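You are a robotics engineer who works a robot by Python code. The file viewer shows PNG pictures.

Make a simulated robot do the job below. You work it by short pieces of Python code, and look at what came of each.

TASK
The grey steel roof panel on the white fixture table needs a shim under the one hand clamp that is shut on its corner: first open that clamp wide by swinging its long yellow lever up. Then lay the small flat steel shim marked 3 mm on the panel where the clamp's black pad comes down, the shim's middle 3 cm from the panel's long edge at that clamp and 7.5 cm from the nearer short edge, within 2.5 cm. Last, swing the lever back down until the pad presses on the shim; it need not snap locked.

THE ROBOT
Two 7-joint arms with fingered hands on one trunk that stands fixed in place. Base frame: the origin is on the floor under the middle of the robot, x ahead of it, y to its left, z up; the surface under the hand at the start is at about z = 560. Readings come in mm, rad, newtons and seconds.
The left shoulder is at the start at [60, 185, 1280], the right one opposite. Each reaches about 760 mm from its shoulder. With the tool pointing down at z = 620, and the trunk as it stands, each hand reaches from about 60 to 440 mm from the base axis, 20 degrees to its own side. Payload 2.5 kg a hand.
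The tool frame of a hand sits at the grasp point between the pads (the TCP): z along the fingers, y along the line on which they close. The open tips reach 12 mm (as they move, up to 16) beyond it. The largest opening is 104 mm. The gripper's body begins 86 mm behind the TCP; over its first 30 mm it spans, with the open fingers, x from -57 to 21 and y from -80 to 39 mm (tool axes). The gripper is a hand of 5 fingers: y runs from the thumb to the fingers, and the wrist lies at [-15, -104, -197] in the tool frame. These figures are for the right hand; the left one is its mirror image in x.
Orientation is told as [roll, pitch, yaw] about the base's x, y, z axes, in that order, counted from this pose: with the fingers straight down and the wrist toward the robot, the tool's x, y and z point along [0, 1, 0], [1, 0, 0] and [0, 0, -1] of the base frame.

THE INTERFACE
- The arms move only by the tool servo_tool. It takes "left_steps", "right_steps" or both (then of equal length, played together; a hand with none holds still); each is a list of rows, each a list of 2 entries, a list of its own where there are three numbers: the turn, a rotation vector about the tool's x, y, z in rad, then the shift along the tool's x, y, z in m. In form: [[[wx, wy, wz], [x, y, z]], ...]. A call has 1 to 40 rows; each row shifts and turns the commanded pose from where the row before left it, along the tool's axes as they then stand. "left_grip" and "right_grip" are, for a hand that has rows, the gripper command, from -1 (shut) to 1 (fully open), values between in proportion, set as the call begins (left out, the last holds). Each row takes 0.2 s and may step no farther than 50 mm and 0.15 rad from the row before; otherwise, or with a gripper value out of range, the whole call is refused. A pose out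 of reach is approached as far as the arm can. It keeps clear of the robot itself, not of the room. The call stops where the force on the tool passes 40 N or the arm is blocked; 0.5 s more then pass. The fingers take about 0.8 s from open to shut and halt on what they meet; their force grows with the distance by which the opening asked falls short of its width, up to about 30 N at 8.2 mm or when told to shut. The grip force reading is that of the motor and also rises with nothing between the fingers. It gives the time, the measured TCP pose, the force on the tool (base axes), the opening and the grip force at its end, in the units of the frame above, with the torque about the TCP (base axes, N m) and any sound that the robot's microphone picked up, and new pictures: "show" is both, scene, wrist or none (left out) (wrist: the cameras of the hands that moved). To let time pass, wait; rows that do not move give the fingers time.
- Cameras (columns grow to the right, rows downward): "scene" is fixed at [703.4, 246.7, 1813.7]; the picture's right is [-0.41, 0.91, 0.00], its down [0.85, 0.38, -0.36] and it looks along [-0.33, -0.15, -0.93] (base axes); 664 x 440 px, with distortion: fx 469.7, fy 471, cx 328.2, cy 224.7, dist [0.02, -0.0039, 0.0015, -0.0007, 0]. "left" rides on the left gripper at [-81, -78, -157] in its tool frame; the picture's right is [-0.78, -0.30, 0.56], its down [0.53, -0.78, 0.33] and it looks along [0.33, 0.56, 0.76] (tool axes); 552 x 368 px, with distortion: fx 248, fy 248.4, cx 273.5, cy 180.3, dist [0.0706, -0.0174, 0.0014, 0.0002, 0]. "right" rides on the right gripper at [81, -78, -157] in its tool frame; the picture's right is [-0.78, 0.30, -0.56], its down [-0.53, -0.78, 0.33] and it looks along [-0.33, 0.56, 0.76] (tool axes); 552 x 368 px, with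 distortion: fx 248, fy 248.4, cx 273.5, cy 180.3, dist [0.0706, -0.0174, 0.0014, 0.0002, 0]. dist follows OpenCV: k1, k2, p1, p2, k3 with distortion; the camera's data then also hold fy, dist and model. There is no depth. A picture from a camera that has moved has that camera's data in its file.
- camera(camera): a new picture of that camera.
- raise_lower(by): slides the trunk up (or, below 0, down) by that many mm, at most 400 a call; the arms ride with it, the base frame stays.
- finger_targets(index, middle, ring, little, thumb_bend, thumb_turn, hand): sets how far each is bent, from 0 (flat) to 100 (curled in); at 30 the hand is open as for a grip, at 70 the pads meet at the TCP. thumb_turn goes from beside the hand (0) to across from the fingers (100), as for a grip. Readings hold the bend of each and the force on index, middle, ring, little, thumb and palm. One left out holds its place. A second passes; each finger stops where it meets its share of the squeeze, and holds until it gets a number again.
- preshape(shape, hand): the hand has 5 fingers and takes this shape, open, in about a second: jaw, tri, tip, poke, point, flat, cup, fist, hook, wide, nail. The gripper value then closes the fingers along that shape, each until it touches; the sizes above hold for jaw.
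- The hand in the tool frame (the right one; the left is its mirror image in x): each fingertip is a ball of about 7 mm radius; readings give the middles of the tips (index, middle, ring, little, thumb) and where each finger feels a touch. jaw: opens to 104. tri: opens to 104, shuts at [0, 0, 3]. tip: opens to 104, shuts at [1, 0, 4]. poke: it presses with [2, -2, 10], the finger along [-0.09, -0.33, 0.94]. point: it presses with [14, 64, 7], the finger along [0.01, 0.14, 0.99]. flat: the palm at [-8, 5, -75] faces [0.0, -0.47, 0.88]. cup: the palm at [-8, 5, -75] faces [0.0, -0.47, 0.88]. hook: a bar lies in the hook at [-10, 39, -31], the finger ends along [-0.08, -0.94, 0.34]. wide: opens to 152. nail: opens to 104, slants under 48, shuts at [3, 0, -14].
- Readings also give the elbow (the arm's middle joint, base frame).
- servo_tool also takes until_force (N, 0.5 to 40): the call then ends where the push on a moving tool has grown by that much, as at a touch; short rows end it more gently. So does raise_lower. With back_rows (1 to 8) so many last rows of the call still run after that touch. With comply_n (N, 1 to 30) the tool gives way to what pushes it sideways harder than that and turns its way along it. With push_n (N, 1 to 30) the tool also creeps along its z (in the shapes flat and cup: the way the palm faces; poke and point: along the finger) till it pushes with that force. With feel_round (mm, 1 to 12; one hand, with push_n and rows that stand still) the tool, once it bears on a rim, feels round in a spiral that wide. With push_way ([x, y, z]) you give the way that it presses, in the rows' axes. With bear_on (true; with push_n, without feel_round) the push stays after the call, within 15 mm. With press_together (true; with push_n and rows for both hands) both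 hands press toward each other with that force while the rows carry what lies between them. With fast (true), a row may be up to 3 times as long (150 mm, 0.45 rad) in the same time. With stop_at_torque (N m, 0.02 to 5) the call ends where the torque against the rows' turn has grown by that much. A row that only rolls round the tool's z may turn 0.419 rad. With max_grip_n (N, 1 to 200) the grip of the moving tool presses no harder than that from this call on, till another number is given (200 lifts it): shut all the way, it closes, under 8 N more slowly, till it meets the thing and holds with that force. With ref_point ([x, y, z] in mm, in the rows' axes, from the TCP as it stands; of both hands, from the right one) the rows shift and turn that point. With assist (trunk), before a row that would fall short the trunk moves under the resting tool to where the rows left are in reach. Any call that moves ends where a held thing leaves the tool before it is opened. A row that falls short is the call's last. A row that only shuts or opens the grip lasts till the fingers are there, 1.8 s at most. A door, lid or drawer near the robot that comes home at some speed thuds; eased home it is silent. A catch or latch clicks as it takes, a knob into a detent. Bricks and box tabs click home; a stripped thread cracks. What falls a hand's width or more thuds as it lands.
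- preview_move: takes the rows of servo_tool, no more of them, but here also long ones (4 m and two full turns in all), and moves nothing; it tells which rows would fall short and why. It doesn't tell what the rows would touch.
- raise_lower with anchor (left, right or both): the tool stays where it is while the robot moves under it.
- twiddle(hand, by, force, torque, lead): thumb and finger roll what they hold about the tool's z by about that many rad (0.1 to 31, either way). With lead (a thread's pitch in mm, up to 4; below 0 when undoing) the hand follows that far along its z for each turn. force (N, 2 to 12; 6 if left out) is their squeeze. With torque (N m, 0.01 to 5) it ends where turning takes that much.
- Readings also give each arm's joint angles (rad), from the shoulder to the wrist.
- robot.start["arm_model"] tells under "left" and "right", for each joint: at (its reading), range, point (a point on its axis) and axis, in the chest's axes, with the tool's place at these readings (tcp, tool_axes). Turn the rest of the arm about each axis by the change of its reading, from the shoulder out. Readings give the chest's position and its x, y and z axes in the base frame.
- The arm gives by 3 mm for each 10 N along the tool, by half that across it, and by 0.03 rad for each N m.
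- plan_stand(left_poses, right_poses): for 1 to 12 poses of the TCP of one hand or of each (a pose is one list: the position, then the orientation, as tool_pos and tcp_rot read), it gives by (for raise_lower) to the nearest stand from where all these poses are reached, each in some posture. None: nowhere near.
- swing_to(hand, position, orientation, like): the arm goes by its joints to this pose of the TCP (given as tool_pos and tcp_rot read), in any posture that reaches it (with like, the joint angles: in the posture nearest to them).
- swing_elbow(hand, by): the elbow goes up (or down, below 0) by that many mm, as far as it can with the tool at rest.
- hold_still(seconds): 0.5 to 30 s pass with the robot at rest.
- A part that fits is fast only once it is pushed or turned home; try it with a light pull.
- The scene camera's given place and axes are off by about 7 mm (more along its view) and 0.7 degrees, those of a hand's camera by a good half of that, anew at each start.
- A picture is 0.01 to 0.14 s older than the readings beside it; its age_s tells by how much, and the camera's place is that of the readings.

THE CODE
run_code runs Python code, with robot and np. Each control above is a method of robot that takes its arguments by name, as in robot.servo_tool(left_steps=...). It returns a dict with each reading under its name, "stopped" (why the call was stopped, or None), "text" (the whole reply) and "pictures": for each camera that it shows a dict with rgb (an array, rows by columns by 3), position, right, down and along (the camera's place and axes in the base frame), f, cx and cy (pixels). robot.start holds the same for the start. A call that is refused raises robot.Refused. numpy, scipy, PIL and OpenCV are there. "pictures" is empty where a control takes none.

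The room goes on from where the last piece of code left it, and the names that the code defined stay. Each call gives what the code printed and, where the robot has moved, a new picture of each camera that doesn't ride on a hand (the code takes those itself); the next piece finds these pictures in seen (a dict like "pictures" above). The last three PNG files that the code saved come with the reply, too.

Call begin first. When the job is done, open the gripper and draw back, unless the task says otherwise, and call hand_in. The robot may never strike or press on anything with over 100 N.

Request:
begin()

```text
The code runs in /workdir/runs/start0.
t: 0.0
left_tool_pos: [476.6, 233.9, 1233.1]
left_tcp_rot: [0.0, -0.001, -0.001]
left_wrist_force: [-0.9, -1.1, 0.1]
left_torque: [0.01, 0.01, 0.02]
left_opening: 103.6
left_finger_force: 0.0
left_shape: jaw
left_bend: [30.0, 30.0, 30.0, 30.0, 30.0, 97.0]
left_finger forces: [0.0, 0.0, 0.1, 0.0, 0.1, 0.0]
left_fingertips: [[-6.4, 58.3, 2.7], [11.3, 59.3, 3.6], [27.5, 60.1, 0.2], [43.4, 56.8, -18.8], [-0.3, -59.4, 2.5]]
left_joint angles: [1.22, 0.747, -0.442, 1.84, 0.955, -1.983, 0.555]
left_elbow: [259.8, 365.8, 1227.7]
right_tool_pos: [512.8, -96.8, 1216.7]
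right_tcp_rot: [0.001, 0.0, -0.001]
right_wrist_force: [-0.8, 0.6, 0.7]
right_torque: [0.01, 0.0, 0.03]
right_opening: 103.8
right_finger_force: 0.0
right_shape: jaw
right_bend: [30.0, 30.0, 30.0, 30.0, 30.0, 97.0]
right_finger forces: [0.0, 0.0, 0.1, 0.2, 0.0, 0.1]
right_fingertips: [[5.5, 57.7, 3.1], [-11.4, 59.4, 4.1], [-28.1, 59.3, -0.7], [-43.4, 57.7, -19.1], [0.5, -58.1, 2.7]]
right_joint angles: [1.604, 0.572, -1.121, 1.7, -2.065, 1.709, -2.166]
right_elbow: [294.6, -315.2, 1296.7]
trunk travel left (down, up): [-675.0, 265.0]
chest position: [0.0, 0.2, 1279.3]
chest axes: [[1.0, 0.0, 0.0], [0.0, 1.0, 0.0], [0.0, 0.0, 1.0]]
at 0 s; pictures: scene
```

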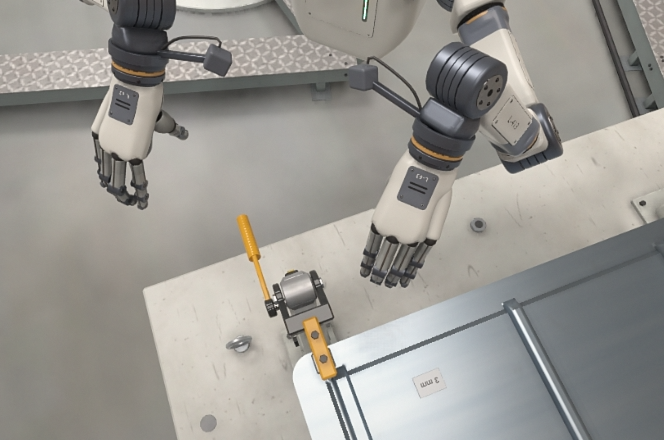

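```python
from PIL import Image
import cv2, json
print({k:(v if k not in('pictures','text') else None) for k,v in robot.start.items()})
pics={}
for c in ['scene','left','right']:
    r=robot.camera(camera=c)
    p=r['pictures'][c]
    pics[c]=p
    print(c,{k:v for k,v in p.items() if k!='rgb'})
    im=Image.fromarray(p['rgb']); im=im.resize((im.width*2,im.height*2),Image.LANCZOS); im.save(f'{c}0.png')
```

```text
{'stopped': None, 'text': None, 't': 0.0, 'left_tool_pos': [476.6, 233.9, 1233.1], 'left_tcp_rot': [0.0, -0.001, -0.001], 'left_wrist_force': [-0.9, -1.1, 0.1], 'left_torque': [0.01, 0.01, 0.02], 'left_opening': 103.6, 'left_finger_force': 0.0, 'left_shape': 'jaw', 'left_bend': [30.0, 30.0, 30.0, 30.0, 30.0, 97.0], 'left_finger forces': [0.0, 0.0, 0.1, 0.0, 0.1, 0.0], 'left_fingertips': [[-6.4, 58.3, 2.7], [11.3, 59.3, 3.6], [27.5, 60.1, 0.2], [43.4, 56.8, -18.8], [-0.3, -59.4, 2.5]], 'left_joint angles': [1.22, 0.747, -0.442, 1.84, 0.955, -1.983, 0.555], 'left_elbow': [259.8, 365.8, 1227.7], 'right_tool_pos': [512.8, -96.8, 1216.7], 'right_tcp_rot': [0.001, 0.0, -0.001], 'right_wrist_force': [-0.8, 0.6, 0.7], 'right_torque': [0.01, 0.0, 0.03], 'right_opening': 103.8, 'right_finger_force': 0.0, 'right_shape': 'jaw', 'right_bend': [30.0, 30.0, 30.0, 30.0, 30.0, 97.0], 'right_finger forces': [0.0, 0.0, 0.1, 0.2, 0.0, 0.1], 'right_fingertips': [[5.5, 57.7, 3.1], [-11.4, 59.4, 4.1], [-28.1, 59.3, -0.7], [-43.4, 57.7, -19.1], [0.5, -58.1, 2.7]], 'right_joint angles': [1.604, 0.572, -1.121, 1.7, -2.065, 1.709, -2.166], 'right_elbow': [294.6, -315.2, 1296.7], 'trunk travel left (down, up)': [-675.0, 265.0], 'chest position': [0.0, 0.2, 1279.3], 'chest axes': [[1.0, 0.0, 0.0], [0.0, 1.0, 0.0], [0.0, 0.0, 1.0]], 'pictures': None, 'arm_model': {'left': {'at': [1.21911,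 0.74665, -0.44227, 1.83888, 0.95452, -1.98357, 0.55536], 'range': [[-1.15192, 2.96706], [-0.40143, 2.56563], [-2.56563, 2.56563], [0.03491, 2.51327], [-2.86234, 2.86234], [-2.00713, 2.00713], [-3.00197, 3.00197]], 'point': [[60.0, 126.2, 0.0], [60.0, 185.0, 0.0], [115.8, 240.0, -20.5], [257.7, 362.1, -53.3], [305.8, 333.3, 11.4], [373.1, 248.0, 150.8], [406.2, 248.0, 106.9]], 'axis': [[0.0, -1.0, 0.0], [0.3444, 0.0, 0.9388], [-0.6891, -0.6791, 0.2528], [0.4288, -0.6634, -0.6132], [-0.3808, 0.4828, -0.7886], [-0.4207, -0.85, -0.3172], [-0.6015, -0.0004, 0.7988]], 'slides': [False, False, False, False, False, False, False], 'tcp': [477.5, 233.1, -46.4], 'tool_axes': [[-0.0007, 1.0, -0.0001], [1.0, 0.0007, -0.0003], [-0.0003, -0.0001, -1.0]]}, 'right': {'at': [1.60448, 0.57264, -1.12033, 1.69995, -2.0642, 1.70868, -2.16613], 'range': [[-1.15192, 2.96706], [-0.40143, 2.56563], [-2.56563, 2.56563], [0.03491, 2.51327], [-2.86234, 2.86234], [-2.00713, 2.00713], [-3.00197, 3.00197]], 'point': [[60.0, -126.2, 0.0], [60.0, -185.0, 0.0], [128.0, -228.9, 2.3], [296.3, -316.2, 16.7], [344.2, -256.7, 55.3], [407.9, -111.7, 133.9], [441.1, -111.7, 89.9]], 'axis': [[0.0, -1.0, 0.0], [0.0337, 0.0, -0.9994], [0.84, -0.5418, 0.0283], [-0.2661, -0.3659, 0.8918], [0.3608, 0.8201, 0.4441], [-0.6613, 0.5607, -0.4983], [0.6018, 0.0001, -0.7986]], 'slides': [False, False, False, False, False, False, False], 'tcp': [512.4, -96.7, -63.4], 'tool_axes': [[-0.0001, 1.0, 0.0], [1.0, 0.0001, 0.0], [0.0, 0.0, -1.0]]}}}
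scene {'position': array([ 703.4,  246.7, 1813.7]), 'right': array([-0.4092,  0.9125,  0.    ]), 'down': array([ 0.85  ,  0.3812, -0.3637]), 'along': array([-0.3319, -0.1488, -0.9315]), 'f': 469.7, 'cx': 328.2, 'cy': 224.7, 'fy': 471.0, 'dist': array([ 0.02  , -0.0039,  0.0015, -0.0007,  0.    ]), 'model': 'radial', 'age_s': 0.041}
left {'position': array([ 400.1,  152.4, 1391.4]), 'right': array([-0.2952, -0.7756, -0.5578]), 'down': array([-0.7777,  0.5343, -0.3312]), 'along': array([ 0.555 ,  0.336 , -0.7609]), 'f': 248.0, 'cx': 273.5, 'cy': 180.3, 'fy': 248.4, 'dist': array([ 0.0706, -0.0174,  0.0014,  0.0002,  0.    ]), 'model': 'radial', 'age_s': 0.024}
right {'position': array([ 436. ,  -15.4, 1372.4]), 'right': array([ 0.297 , -0.7756,  0.557 ]), 'down': array([-0.7765, -0.5357, -0.3319]), 'along': array([ 0.5558, -0.334 , -0.7613]), 'f': 248.0, 'cx': 273.5, 'cy': 180.3, 'fy': 248.4, 'dist': array([ 0.0706, -0.0174,  0.0014,  0.0002,  0.    ]), 'model': 'radial', 'age_s': 0.042}
at 0 s; pictures: scene0.png, left0.png, right0.png
```

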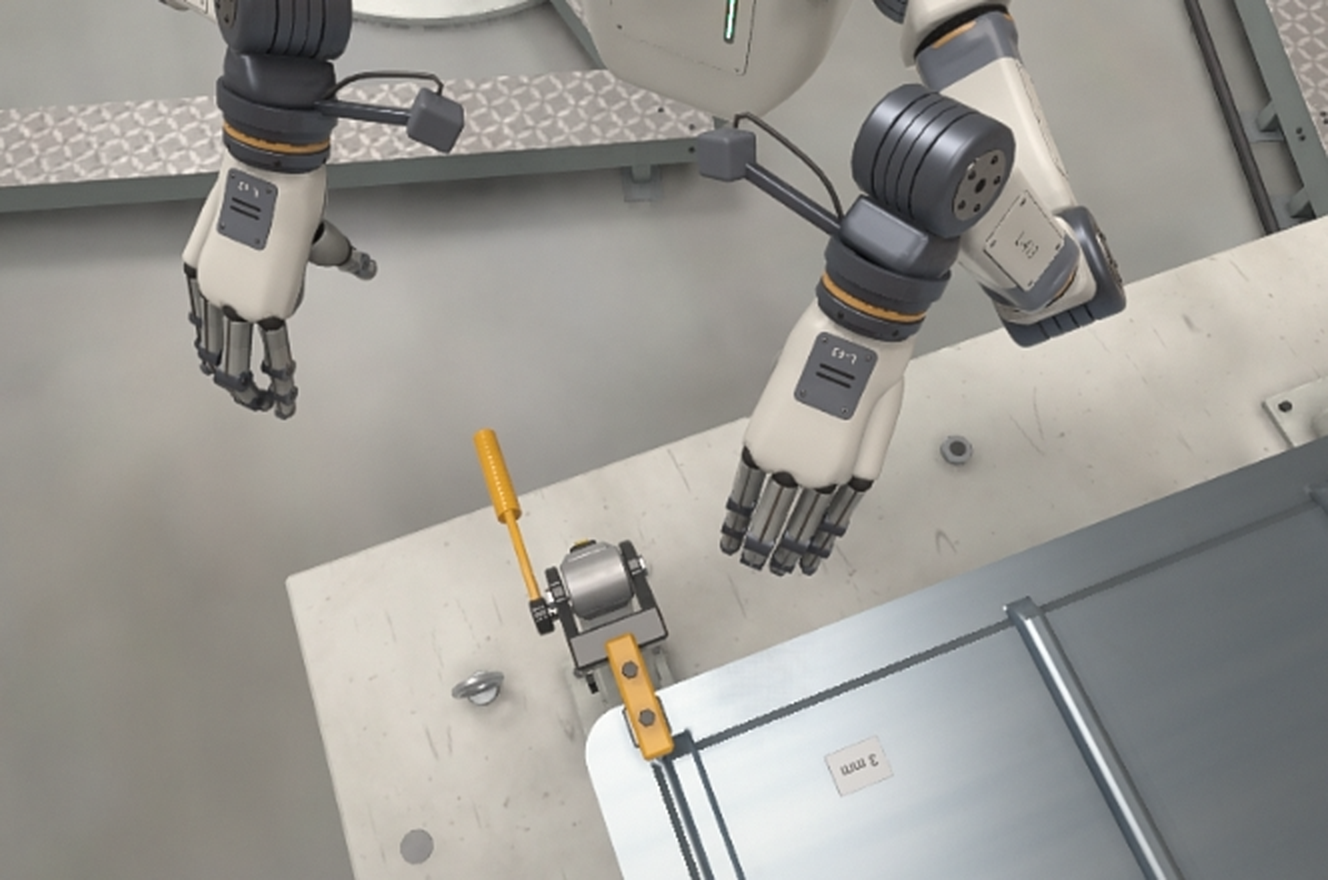

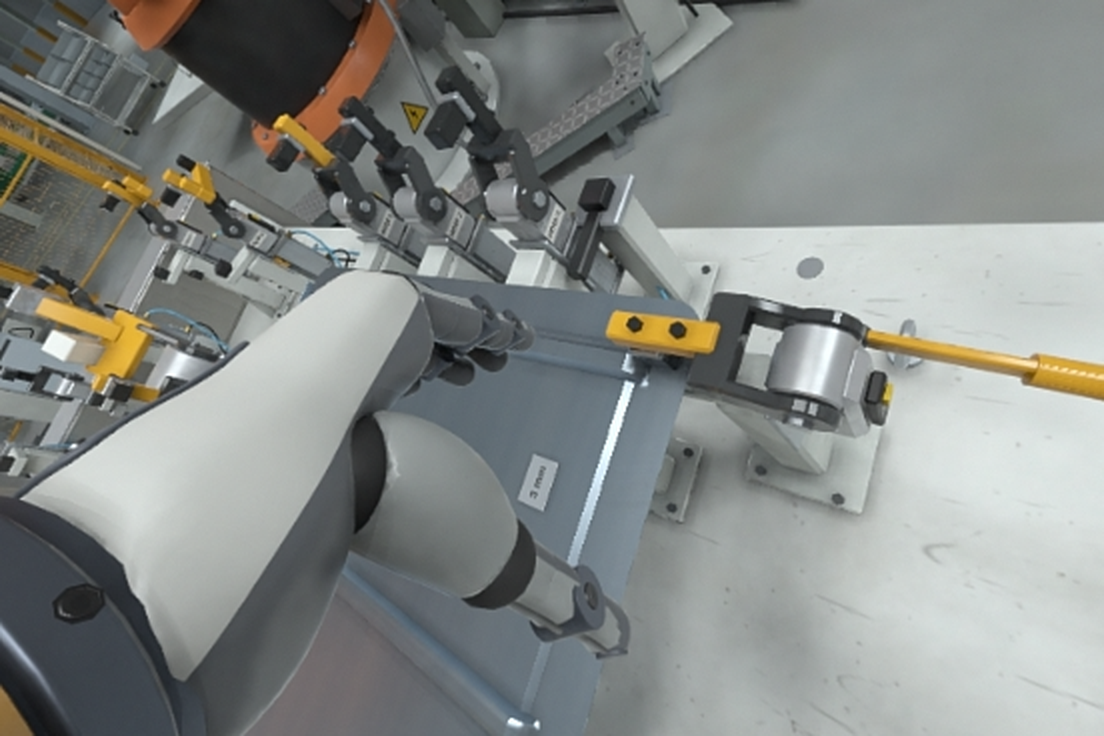

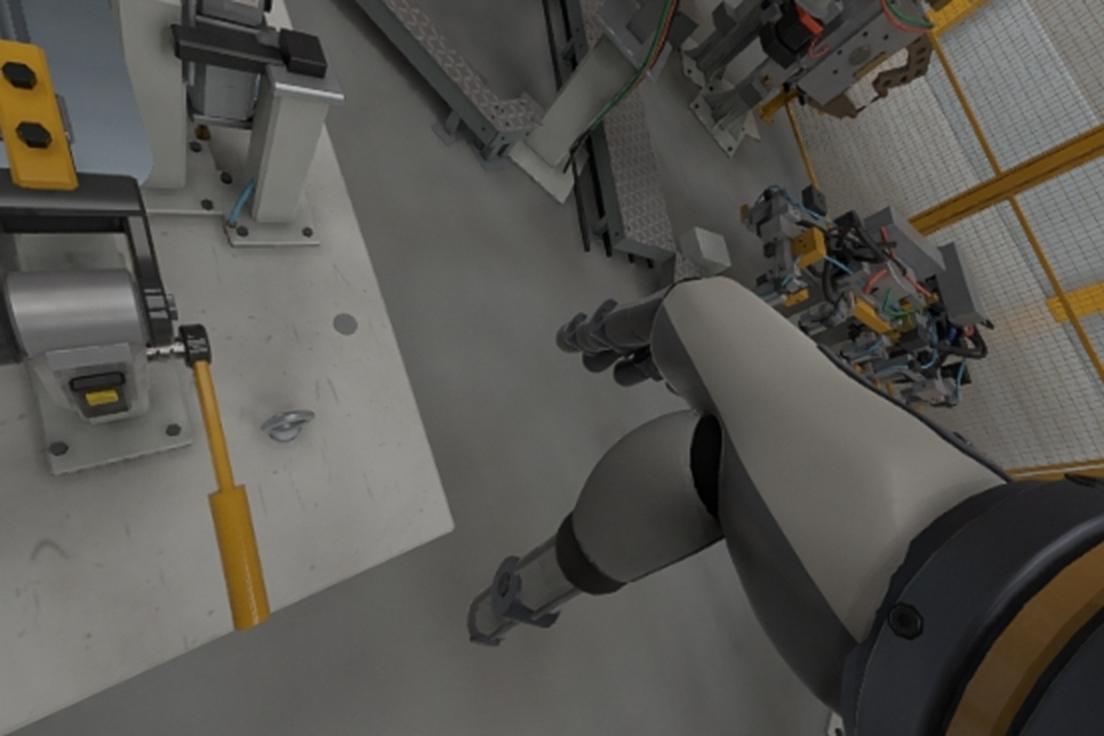

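```python
from scipy.spatial.transform import Rotation as Rot
np.set_printoptions(precision=3,suppress=True)
def K(p): return np.array([[p['f'],0,p['cx']],[0,p['fy'],p['cy']],[0,0,1]])
def Rc(p): return np.array([p['right'],p['down'],p['along']]).T
def ray(p,uv):
    x=cv2.undistortPoints(np.array([[uv]],float),K(p),np.array(p['dist'],float))[0,0]
    d=Rc(p)@np.array([x[0],x[1],1]); return np.array(p['position'],float),d/np.linalg.norm(d)
def proj(p,X):
    X=np.atleast_2d(np.array(X,float)); Xc=(X-p['position'])@Rc(p)
    return cv2.projectPoints(Xc,np.zeros(3),np.zeros(3),K(p),np.array(p['dist'],float))[0][:,0]
def tri(obs):
    A=np.zeros((3,3));b=np.zeros(3)
    for p,uv in obs:
        o,d=ray(p,uv);M=np.eye(3)-np.outer(d,d);A+=M;b+=M@o
    X=np.linalg.solve(A,b)
    return X,[round(float(np.linalg.norm(np.cross(X-ray(p,uv)[0],ray(p,uv)[1]))),1) for p,uv in obs]
def onz(p,uv,z):
    o,d=ray(p,uv);return o+d*(z-o[2])/d[2]
def crop(p,box,s,name,grid=True):
    im=Image.fromarray(p['rgb']).crop(box); im=im.resize((im.width*s,im.height*s),Image.BICUBIC)
    if grid:
        from PIL import ImageDraw
        d=ImageDraw.Draw(im)
        for u in range((box[0]//10+1)*10,box[2],10):
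            x=(u-box[0]+.5)*s; d.line([x,0,x,6],fill='red'); 
            if u%20==0:d.text((x-8,8),str(u),fill='red')
        for v in range((box[1]//10+1)*10,box[3],10):
            y=(v-box[1]+.5)*s; d.line([0,y,6,y],fill='red'); 
            if v%20==0:d.text((8,y-5),str(v),fill='red')
    im.save(name)
h=lambda u,v:((u+.5)/2-.5,(v+.5)/2-.5)
S,L,R_=pics['scene'],pics['left'],pics['right']
print('bolt near',tri([(S,h(629,669)),(L,h(677,329)),(R_,h(33,133))]))
print('bolt far',tri([(S,h(646,717)),(L,h(634,323)),(R_,h(19,74))]))
print('grip start',tri([(S,h(509,517)),(L,h(1033,369)),(R_,h(226,490))]))
print('grip end',tri([(S,h(484,432)),(R_,h(252,624))]))
print('hub',tri([(S,h(541,615)),(R_,h(195,345))]))
print('shim',tri([(S,h(859,766)),(L,h(538,482))]))
print('eye',tri([(S,h(478,688)),(L,h(908,342)),(R_,h(287,425))]))
print('disc',tri([(S,h(416,846)),(L,h(810,267)),(R_,h(345,324))]))
print('tablecorner',tri([(S,h(287,578)),(R_,h(453,529))]))
crop(S,(220,200,460,440),5,'a.png')
crop(L,(240,110,552,290),4,'b.png')
crop(R_,(0,0,200,330),4,'c.png')
```

```text
bolt near (array([ 611.673,  183.621, 1033.533]), [4.6, 9.3, 5.8])
bolt far (array([ 639.892,  211.704, 1032.833]), [4.4, 9.6, 6.1])
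grip start (array([505.252,  -4.942, 885.862]), [5.6, 7.6, 2.7])
grip end (array([431.533, -76.935, 891.184]), [0.6, 0.6])
hub (array([584.727,  71.896, 921.753]), [0.6, 0.6])
shim (array([591.466, 390.782, 970.424]), [5.5, 5.5])
eye (array([655.969, -14.761, 602.432]), [5.9, 8.7, 4.8])
disc (array([848.687,   2.936, 575.142]), [9.9, 12.7, 4.2])
tablecorner (array([ 631.209, -316.124,  587.168]), [5.8, 5.8])
at 0 s; pictures: a.png, b.png, c.png
```

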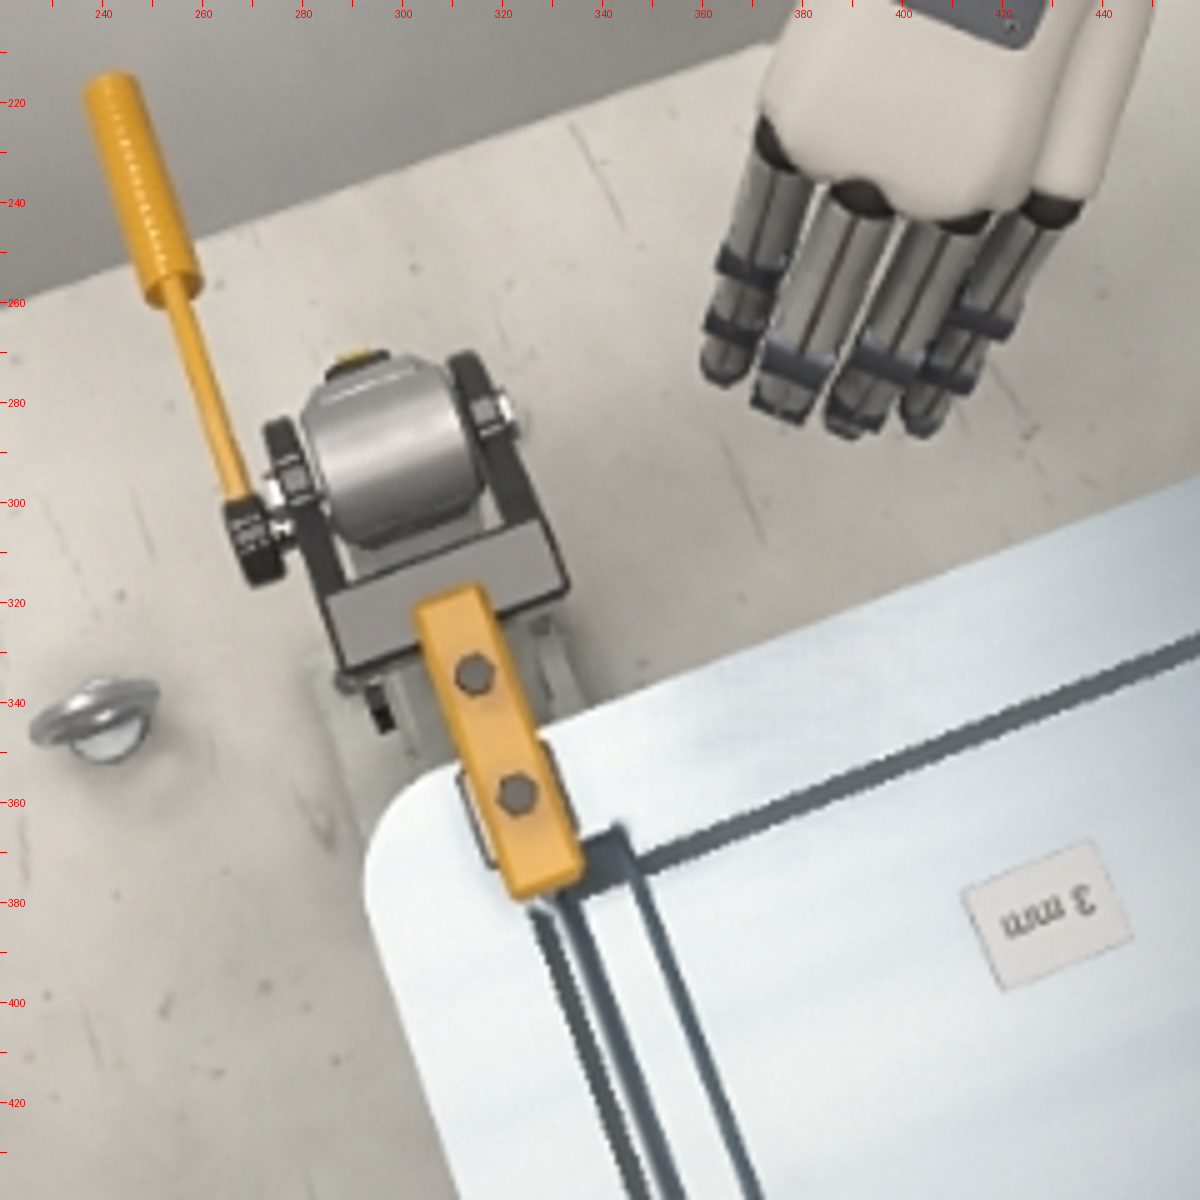

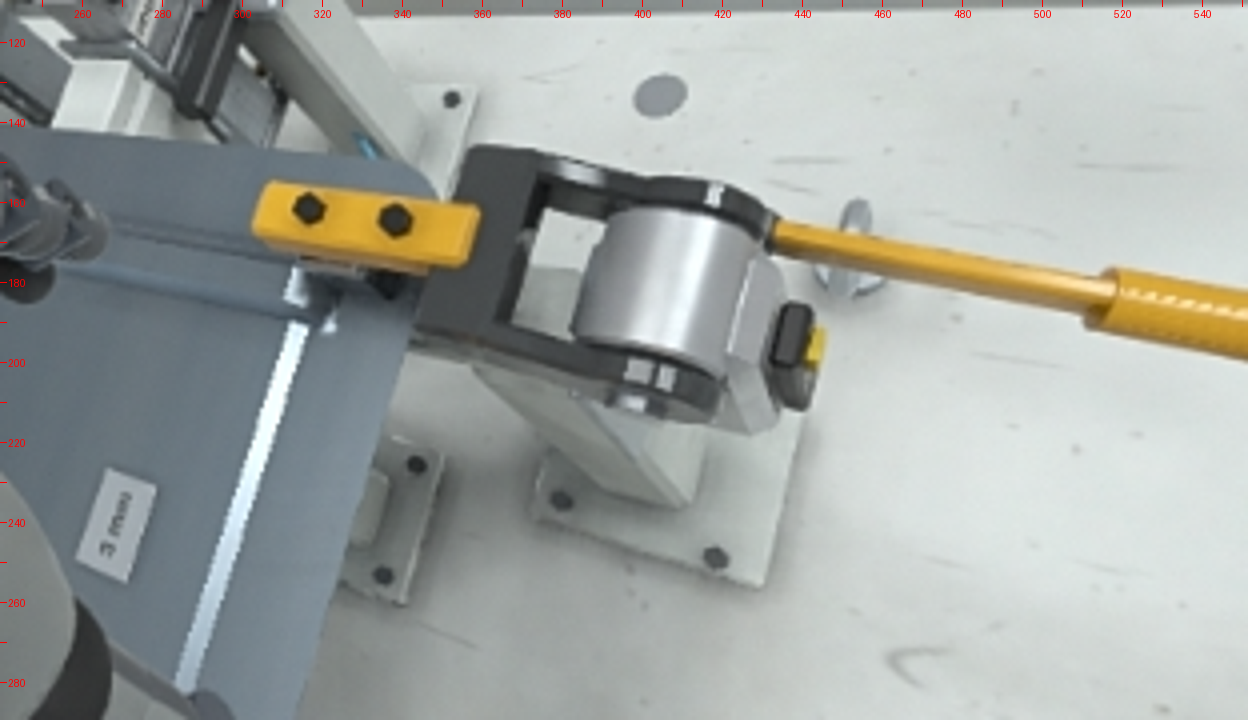

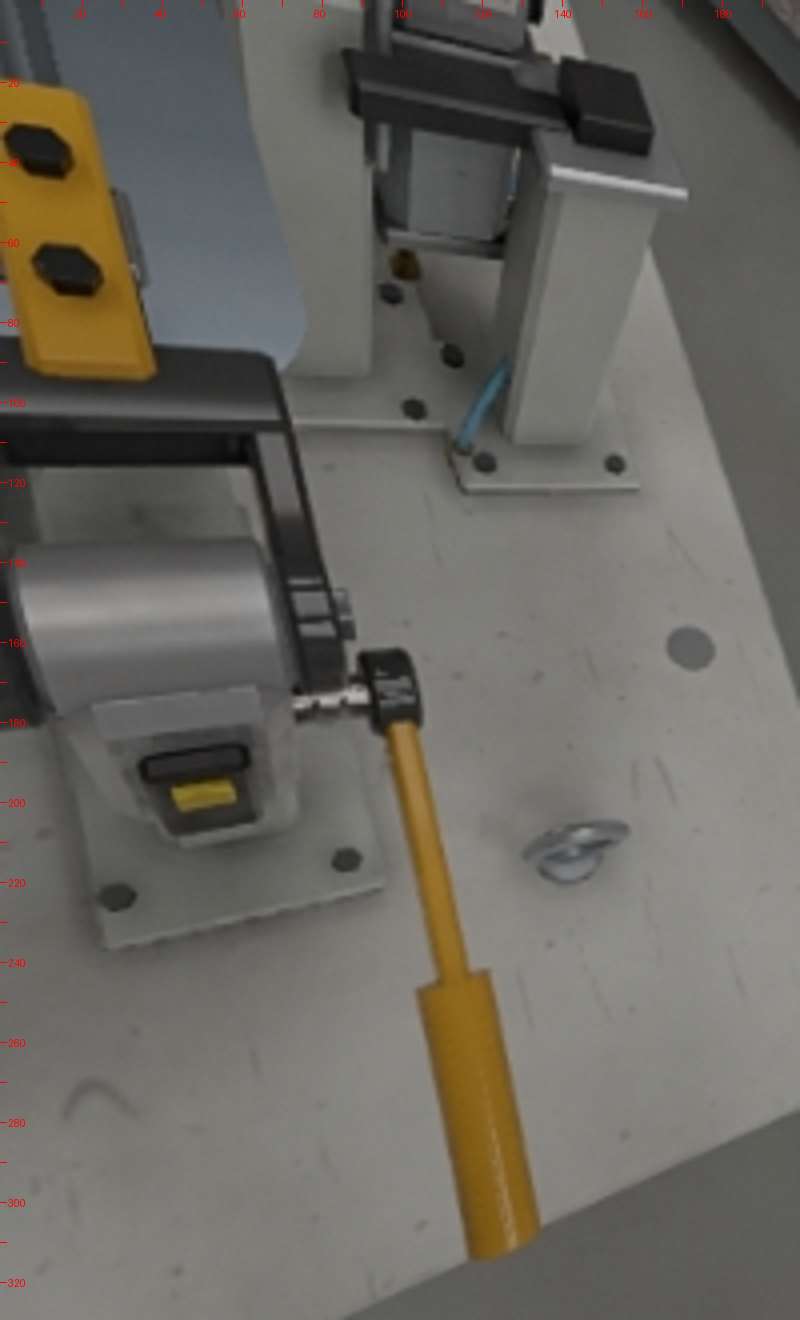

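```python
R0=np.array([[0,1,0],[1,0,0],[0,0,-1.]]).T
def rpy2R(rpy): return Rot.from_euler('xyz',rpy).as_matrix()@R0
def R2rpy(R): return Rot.from_matrix(R@R0.T).as_euler('xyz')
D=np.pi/180
state={'r':robot.start}
def upd(r):
    state['r']={**state['r'],**r}; return r
def pose(hand):
    r=state['r']; return np.array(r[hand+'_tool_pos'],float),rpy2R(r[hand+'_tcp_rot'])
def rows_between(p0,Ra,p1,Rb,step=30,astep=0.1,n=None):
    rv=Rot.from_matrix(Ra.T@Rb).as_rotvec()
    if n is None: n=int(max(1,np.ceil(np.linalg.norm(p1-p0)/step),np.ceil(np.linalg.norm(rv)/astep)))
    return [(p0+(p1-p0)*i/n,Ra@Rot.from_rotvec(rv*i/n).as_matrix()) for i in range(1,n+1)]
def to_rows(p,R,poses):
    rows=[]
    for q,Q in poses:
        rows.append([Rot.from_matrix(R.T@Q).as_rotvec().tolist(),(R.T@(q-p)/1000).tolist()]); p,R=q,Q
    return rows
def brief(r,hand):
    print(hand,'t',r.get('t'),'stopped',r.get('stopped'),'pos',r[hand+'_tool_pos'],'rpy',np.round(np.array(r[hand+'_tcp_rot'])/D,1),'F',r[hand+'_wrist_force'],'T',r[hand+'_torque'],'open',r[hand+'_opening'],'grip',r[hand+'_finger_force'],'ff',r.get(hand+'_finger forces'))
    for l in r['text'].split('\n'):
        if not l.startswith(('left_','right_','t:','chest','trunk travel')): print('   |',l)
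def move(hand,p1,Rb=None,step=30,astep=0.1,n=None,grip=None,quiet=False,preview=False,**kw):
    p0,Ra=pose(hand)
    if Rb is None: Rb=Ra
    if p1 is None: p1=p0
    rows=to_rows(p0,Ra,rows_between(p0,Ra,np.array(p1,float),Rb,step,astep,n))
    a={hand+'_steps':rows}
    if preview:
        r=robot.preview_move(**a); print(r['text']); return r
    if grip is not None: a[hand+'_grip']=grip
    r=upd(robot.servo_tool(**a,**kw))
    if not quiet: brief(r,hand)
    return r
views=[]
def snap(c,name=None,s=2):
    r=robot.camera(camera=c); p=dict(r['pictures'][c]); p['cam']=c
    if c!='scene': p['tcp'],p['R']=pose(c)
    views.append(p)
    if name:
        im=Image.fromarray(p['rgb']); im.resize((im.width*s,im.height*s),Image.LANCZOS).save(name)
    print('view',len(views)-1,c)
    return p
for c in ['scene','left','right']: snap(c)
move('right',[500,-130,1180],rpy2R([0,0,60*D]),preview=True)
move('left',[520,300,1180],rpy2R([0,0,-30*D]),preview=True)
```

```text
view 0 scene
view 1 left
view 2 right
right hand would fall short: row 9, 10, 11 (row 9: joint 7 at its end (1 is at the shoulder); short by 5.0 mm and 0.087 rad; another posture of the arm reaches the last pose; with assist the robot looks for a place from which the rows are in reach)
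right fingertips at the last pose, as now bent (base frame): [[523.0, -77.0, 1177.0], [539.0, -84.0, 1176.0], [553.0, -93.0, 1180.0], [565.0, -102.0, 1199.0], [470.0, -181.0, 1178.0]]
every row is in reach
left fingertips at the last pose, as now bent (base frame): [[568.0, 265.0, 1177.0], [577.0, 279.0, 1176.0], [587.0, 293.0, 1180.0], [592.0, 308.0, 1199.0], [469.0, 329.0, 1178.0]]
at 0 s; pictures: scene
```

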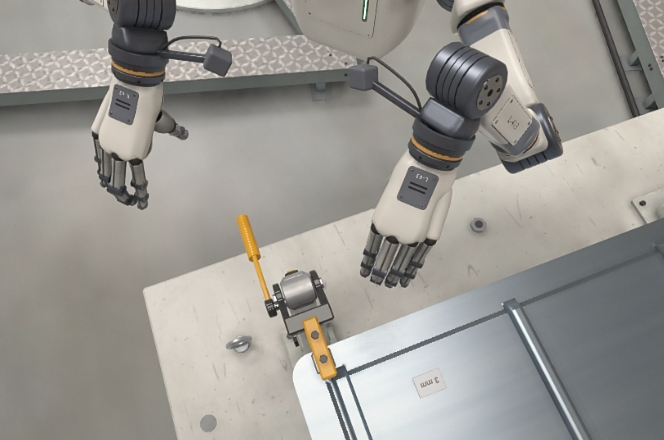

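```python
AM=robot.start['arm_model']
def fk(hand,q,chest=None,full=False):
    m=AM[hand]; T=np.eye(4); pts=[]; axs=[]
    for i in range(7):
        a=np.array(m['axis'][i]);a=a/np.linalg.norm(a);p=np.array(m['point'][i])
        pts.append(T[:3,:3]@p+T[:3,3]); axs.append(T[:3,:3]@a)
        Ri=Rot.from_rotvec(a*(q[i]-m['at'][i])).as_matrix();Ti=np.eye(4);Ti[:3,:3]=Ri;Ti[:3,3]=p-Ri@p
        T=T@Ti
    c=np.array(state['r']['chest position'] if chest is None else [0,0,chest])
    P=T[:3,:3]@np.array(m['tcp'])+T[:3,3]+c; R=T[:3,:3]@np.array(m['tool_axes']).T
    if full: return P,R,np.array(pts)+c,np.array(axs)
    return P,R
def ik(hand,P,R,q0,chest=None,it=100,margin=0.03):
    q=np.array(q0,float); rg=np.array(AM[hand]['range']); lo=rg[:,0]+margin; hi=rg[:,1]-margin
    for _ in range(it):
        p,r,pts,axs=fk(hand,q,chest,True)
        e=np.r_[(P-p)/300,Rot.from_matrix(R@r.T).as_rotvec()]
        if np.linalg.norm(e)<1e-3:break
        J=np.vstack([np.cross(axs,p-pts).T/300,axs.T])
        w=np.ones(7)
        for k in range(2):
            Jw=J*w
            dq=w*(Jw.T@np.linalg.solve(Jw@Jw.T+0.003*np.eye(6),e))
            bad=((q+dq>hi)&(dq>0)&(q>hi-1e-3))|((q+dq<lo)&(dq<0)&(q<lo+1e-3))
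            if not bad.any():break
            w[bad]=0
        s=np.abs(dq).max()
        if s>0.3:dq*=0.3/s
        q=np.clip(q+dq,lo,hi)
    return q,np.linalg.norm(e)
print(fk('right',robot.start['right_joint angles'])[0])
move('left',[520,330,1170],rpy2R([0,0,-30*D]))
snap('left','a.png')
move('left',[540,350,1150],rpy2R([0,0,20*D]))
snap('left','b.png')
move('right',[480,-130,1170],rpy2R([0,0,35*D]))
snap('right','c.png')
```

```text
[ 512.387  -96.396 1215.512]
left t 1.7 stopped None pos [520.5, 329.1, 1171.3] rpy [ -0.1  -0.1 -30. ] F [0.7, 0.6, -0.4] T [0.01, 0.01, 0.02] open 103.6 grip 0.1 ff [0.0, 0.0, 0.0, 0.0, 0.1, 0.1]
   | left joints allow a turn about the tool's z of: [0.873, -2.793]
view 3 left
left t 3.9 stopped None pos [539.7, 349.4, 1149.5] rpy [ 0.1  0.3 20.3] F [0.6, 0.7, 0.9] T [0.0, 0.03, 0.01] open 103.6 grip 0.1 ff [0.0, 0.1, 0.0, 0.0, 0.0, 0.0]
   | left joints allow a turn about the tool's z of: [1.396, -1.745]
view 4 left
right t 5.8 stopped None pos [479.8, -130.4, 1170.7] rpy [ 0.1 -0.4 35.2] F [0.3, 0.0, 0.5] T [0.02, 0.01, 0.02] open 103.8 grip 0.1 ff [0.0, 0.0, 0.0, 0.1, 0.0, 0.0]
   | right joints allow a turn about the tool's z of: [2.967, 0.0]
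view 5 right
at 6 s; pictures: scene, a.png, b.png, c.png
```

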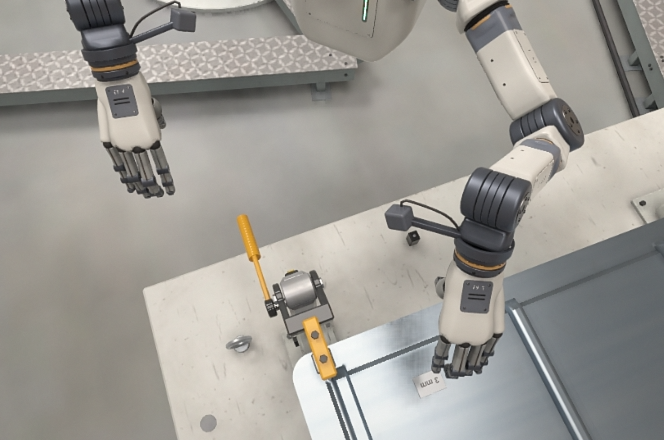

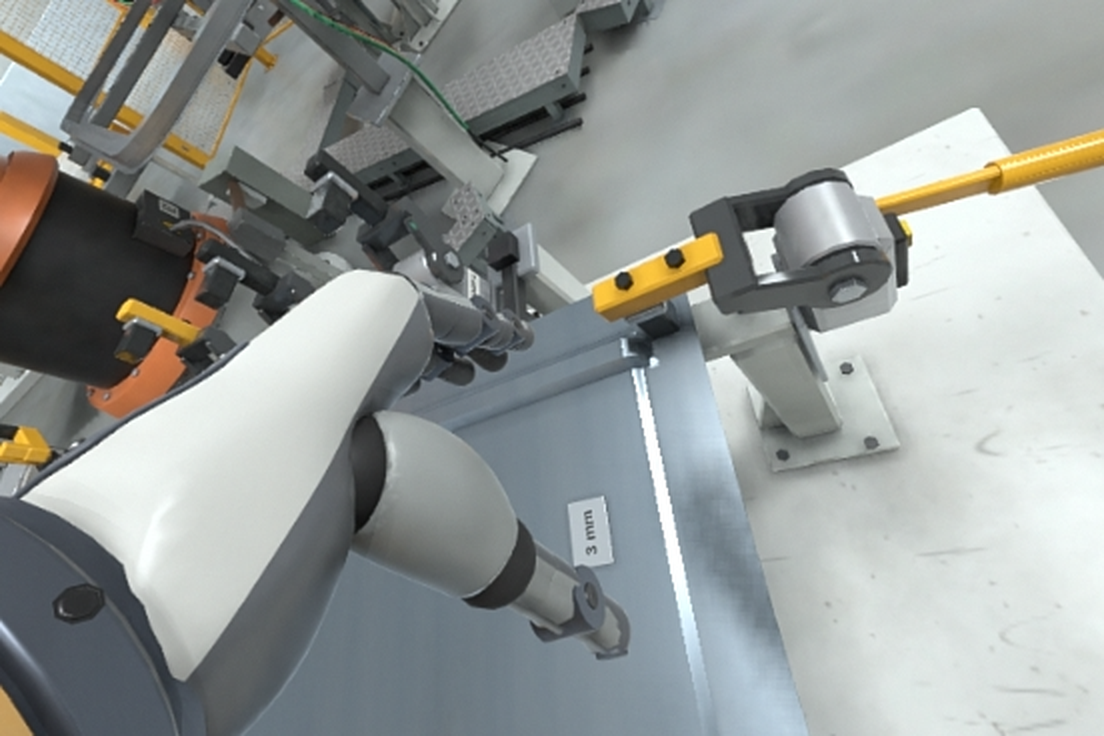

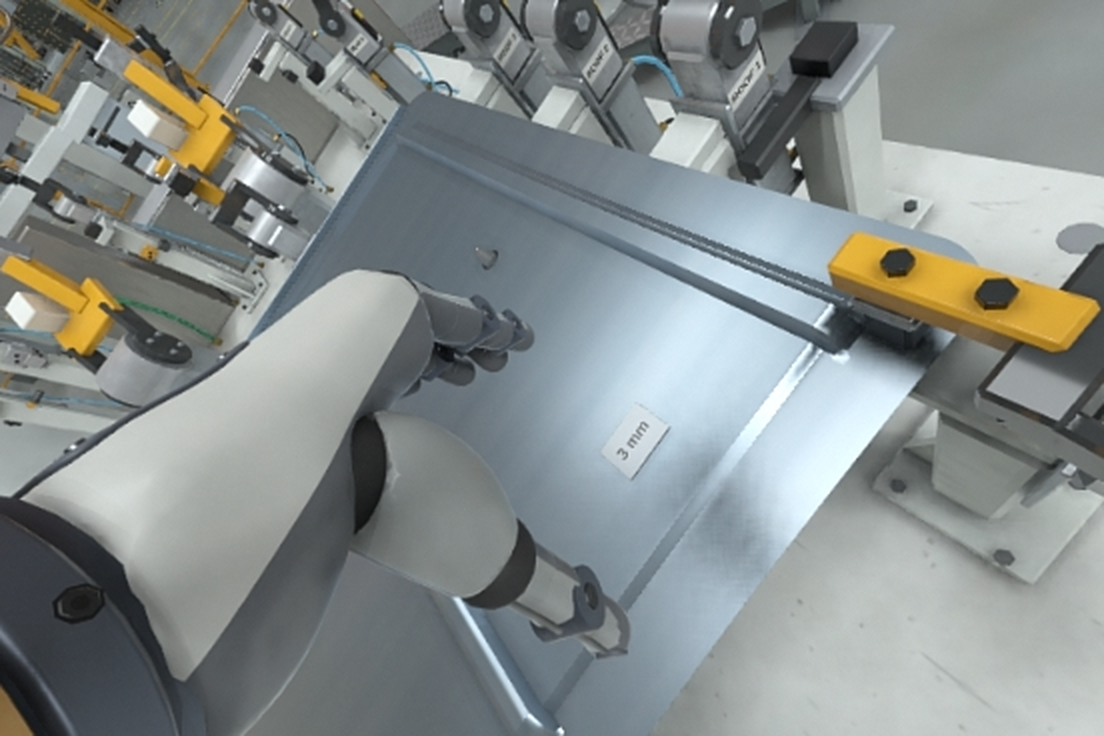

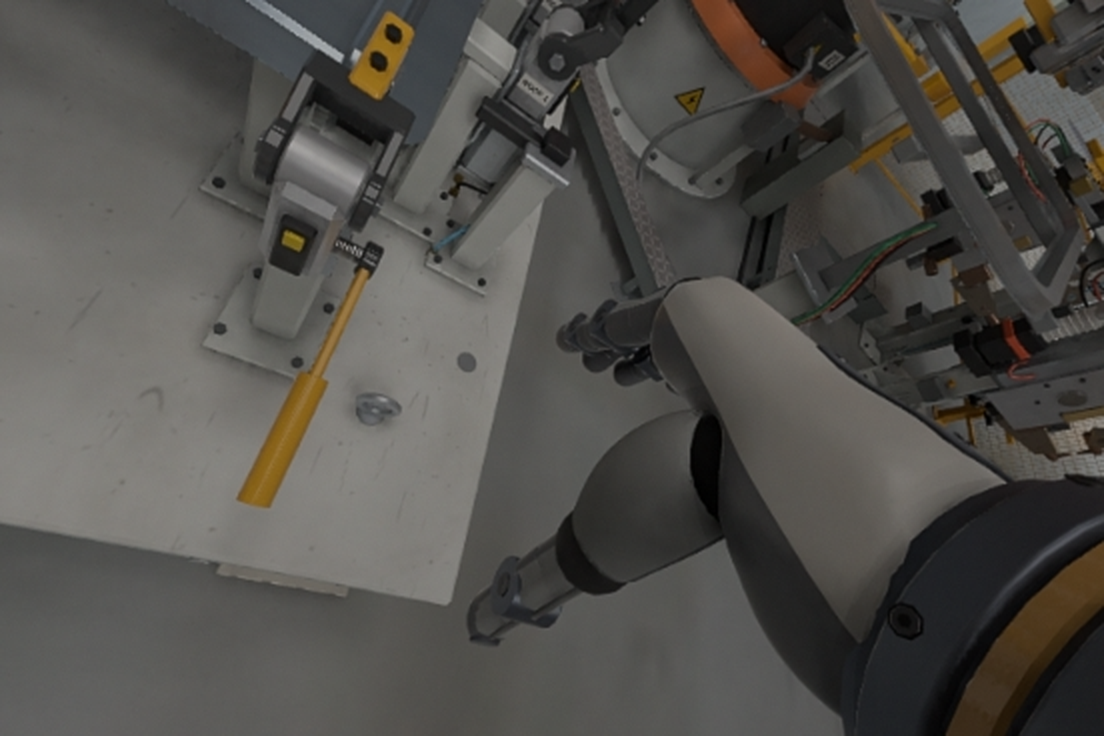

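```python
print(state['r']['right_joint angles'],state['r']['right_elbow'])
r=move('right',[600,-130,1120],rpy2R([35*D,-10*D,10*D]),preview=True)
r=move('right',[620,-110,1100],rpy2R([30*D,0*D,20*D]),preview=True)
r=move('right',[620,-110,1100],rpy2R([30*D,0*D,0*D]),preview=True)
```

```text
[1.395, 0.873, -1.012, 1.836, -1.765, 1.386, -2.848] [246.2, -381.6, 1256.9]
every row is in reach
right fingertips at the last pose, as now bent (base frame): [[655.0, -114.0, 1129.0], [660.0, -127.0, 1119.0], [664.0, -143.0, 1113.0], [664.0, -166.0, 1119.0], [542.0, -139.0, 1107.0]]
right hand would fall short: row 5, 6 (row 5: joint 7 at its end (1 is at the shoulder); short by 13.0 mm and 0.052 rad; another posture of the arm reaches the last pose; with assist the robot looks for a place from which the rows are in reach)
right fingertips at the last pose, as now bent (base frame): [[672.0, -85.0, 1098.0], [678.0, -98.0, 1089.0], [683.0, -113.0, 1084.0], [689.0, -135.0, 1093.0], [564.0, -130.0, 1097.0]]
every row is in reach
right fingertips at the last pose, as now bent (base frame): [[678.0, -104.0, 1098.0], [679.0, -118.0, 1089.0], [679.0, -135.0, 1084.0], [677.0, -157.0, 1093.0], [561.0, -109.0, 1097.0]]
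at 6 s; pictures: scene
```

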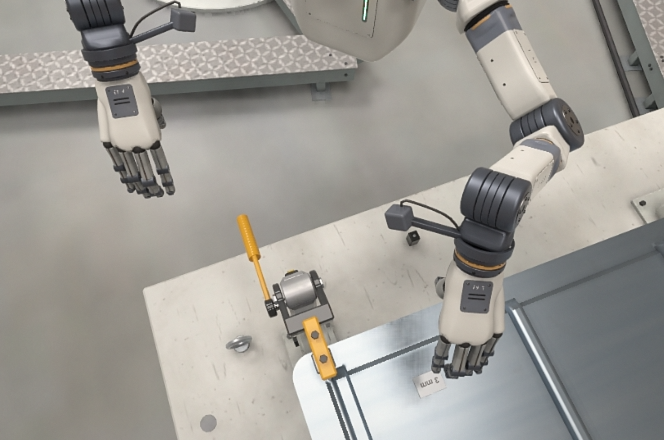

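```python
move('right',[620,-110,1100],rpy2R([35*D,0*D,0*D]))
snap('right','a.png')
move('right',[600,-130,1020],rpy2R([55*D,0*D,0*D]),preview=True)
```

```text
right t 8.0 stopped None pos [618.3, -109.2, 1097.6] rpy [34.6  0.2 -0.1] F [0.0, -0.4, 0.1] T [-0.01, -0.01, 0.01] open 103.7 grip 0.1 ff [0.1, 0.0, 0.0, 0.0, 0.1, 0.0]
   | right joints allow a turn about the tool's z of: [1.396, -0.175]
view 6 right
every row is in reach
right fingertips at the last pose, as now bent (base frame): [[659.0, -125.0, 1024.0], [660.0, -134.0, 1009.0], [660.0, -147.0, 998.0], [658.0, -172.0, 996.0], [542.0, -130.0, 1020.0]]
at 8 s; pictures: scene, a.png
```

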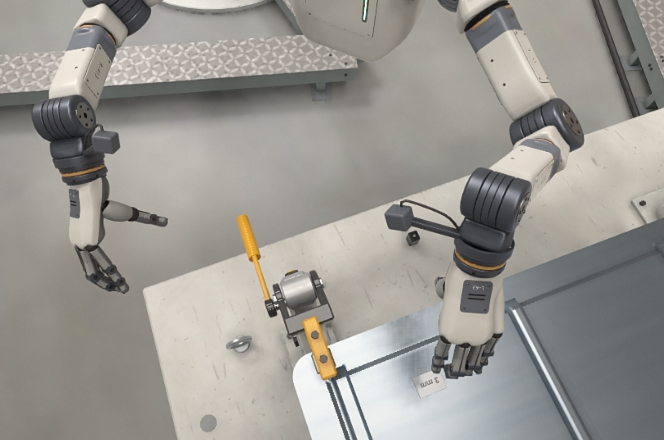

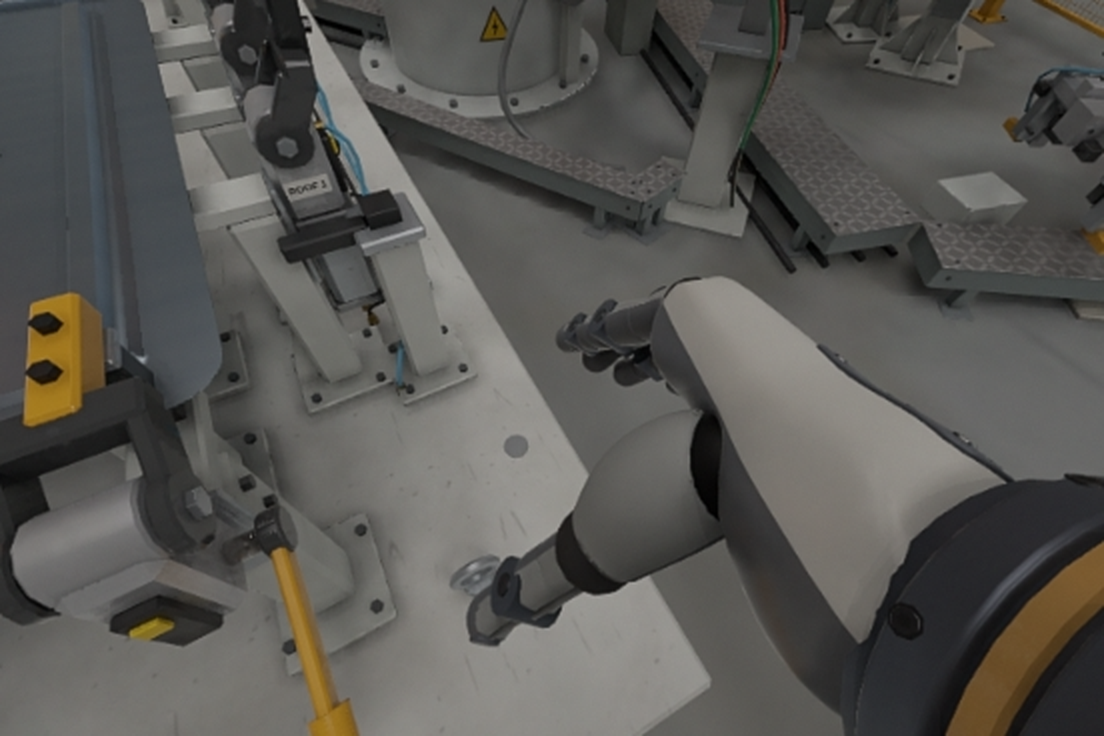

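```python
move('right',[580,-140,1020],rpy2R([60*D,0*D,0*D]))
snap('right','a.png')
```

```text
right t 9.6 stopped None pos [580.8, -140.7, 1024.7] rpy [59.   0.2  0. ] F [0.0, 1.6, 0.4] T [-0.02, 0.02, -0.03] open 103.7 grip 0.1 ff [0.0, 0.1, 0.0, 0.0, 0.0, 0.0]
   | right hand out of reach, approached as far as the arm can: row 5 (row 5: joint 7 at its end (1 is at the shoulder); short by 3.0 mm and 0.017 rad)
   | right joints allow a turn about the tool's z of: [1.571, 0.0]
view 7 right
at 10 s; pictures: scene, a.png
```

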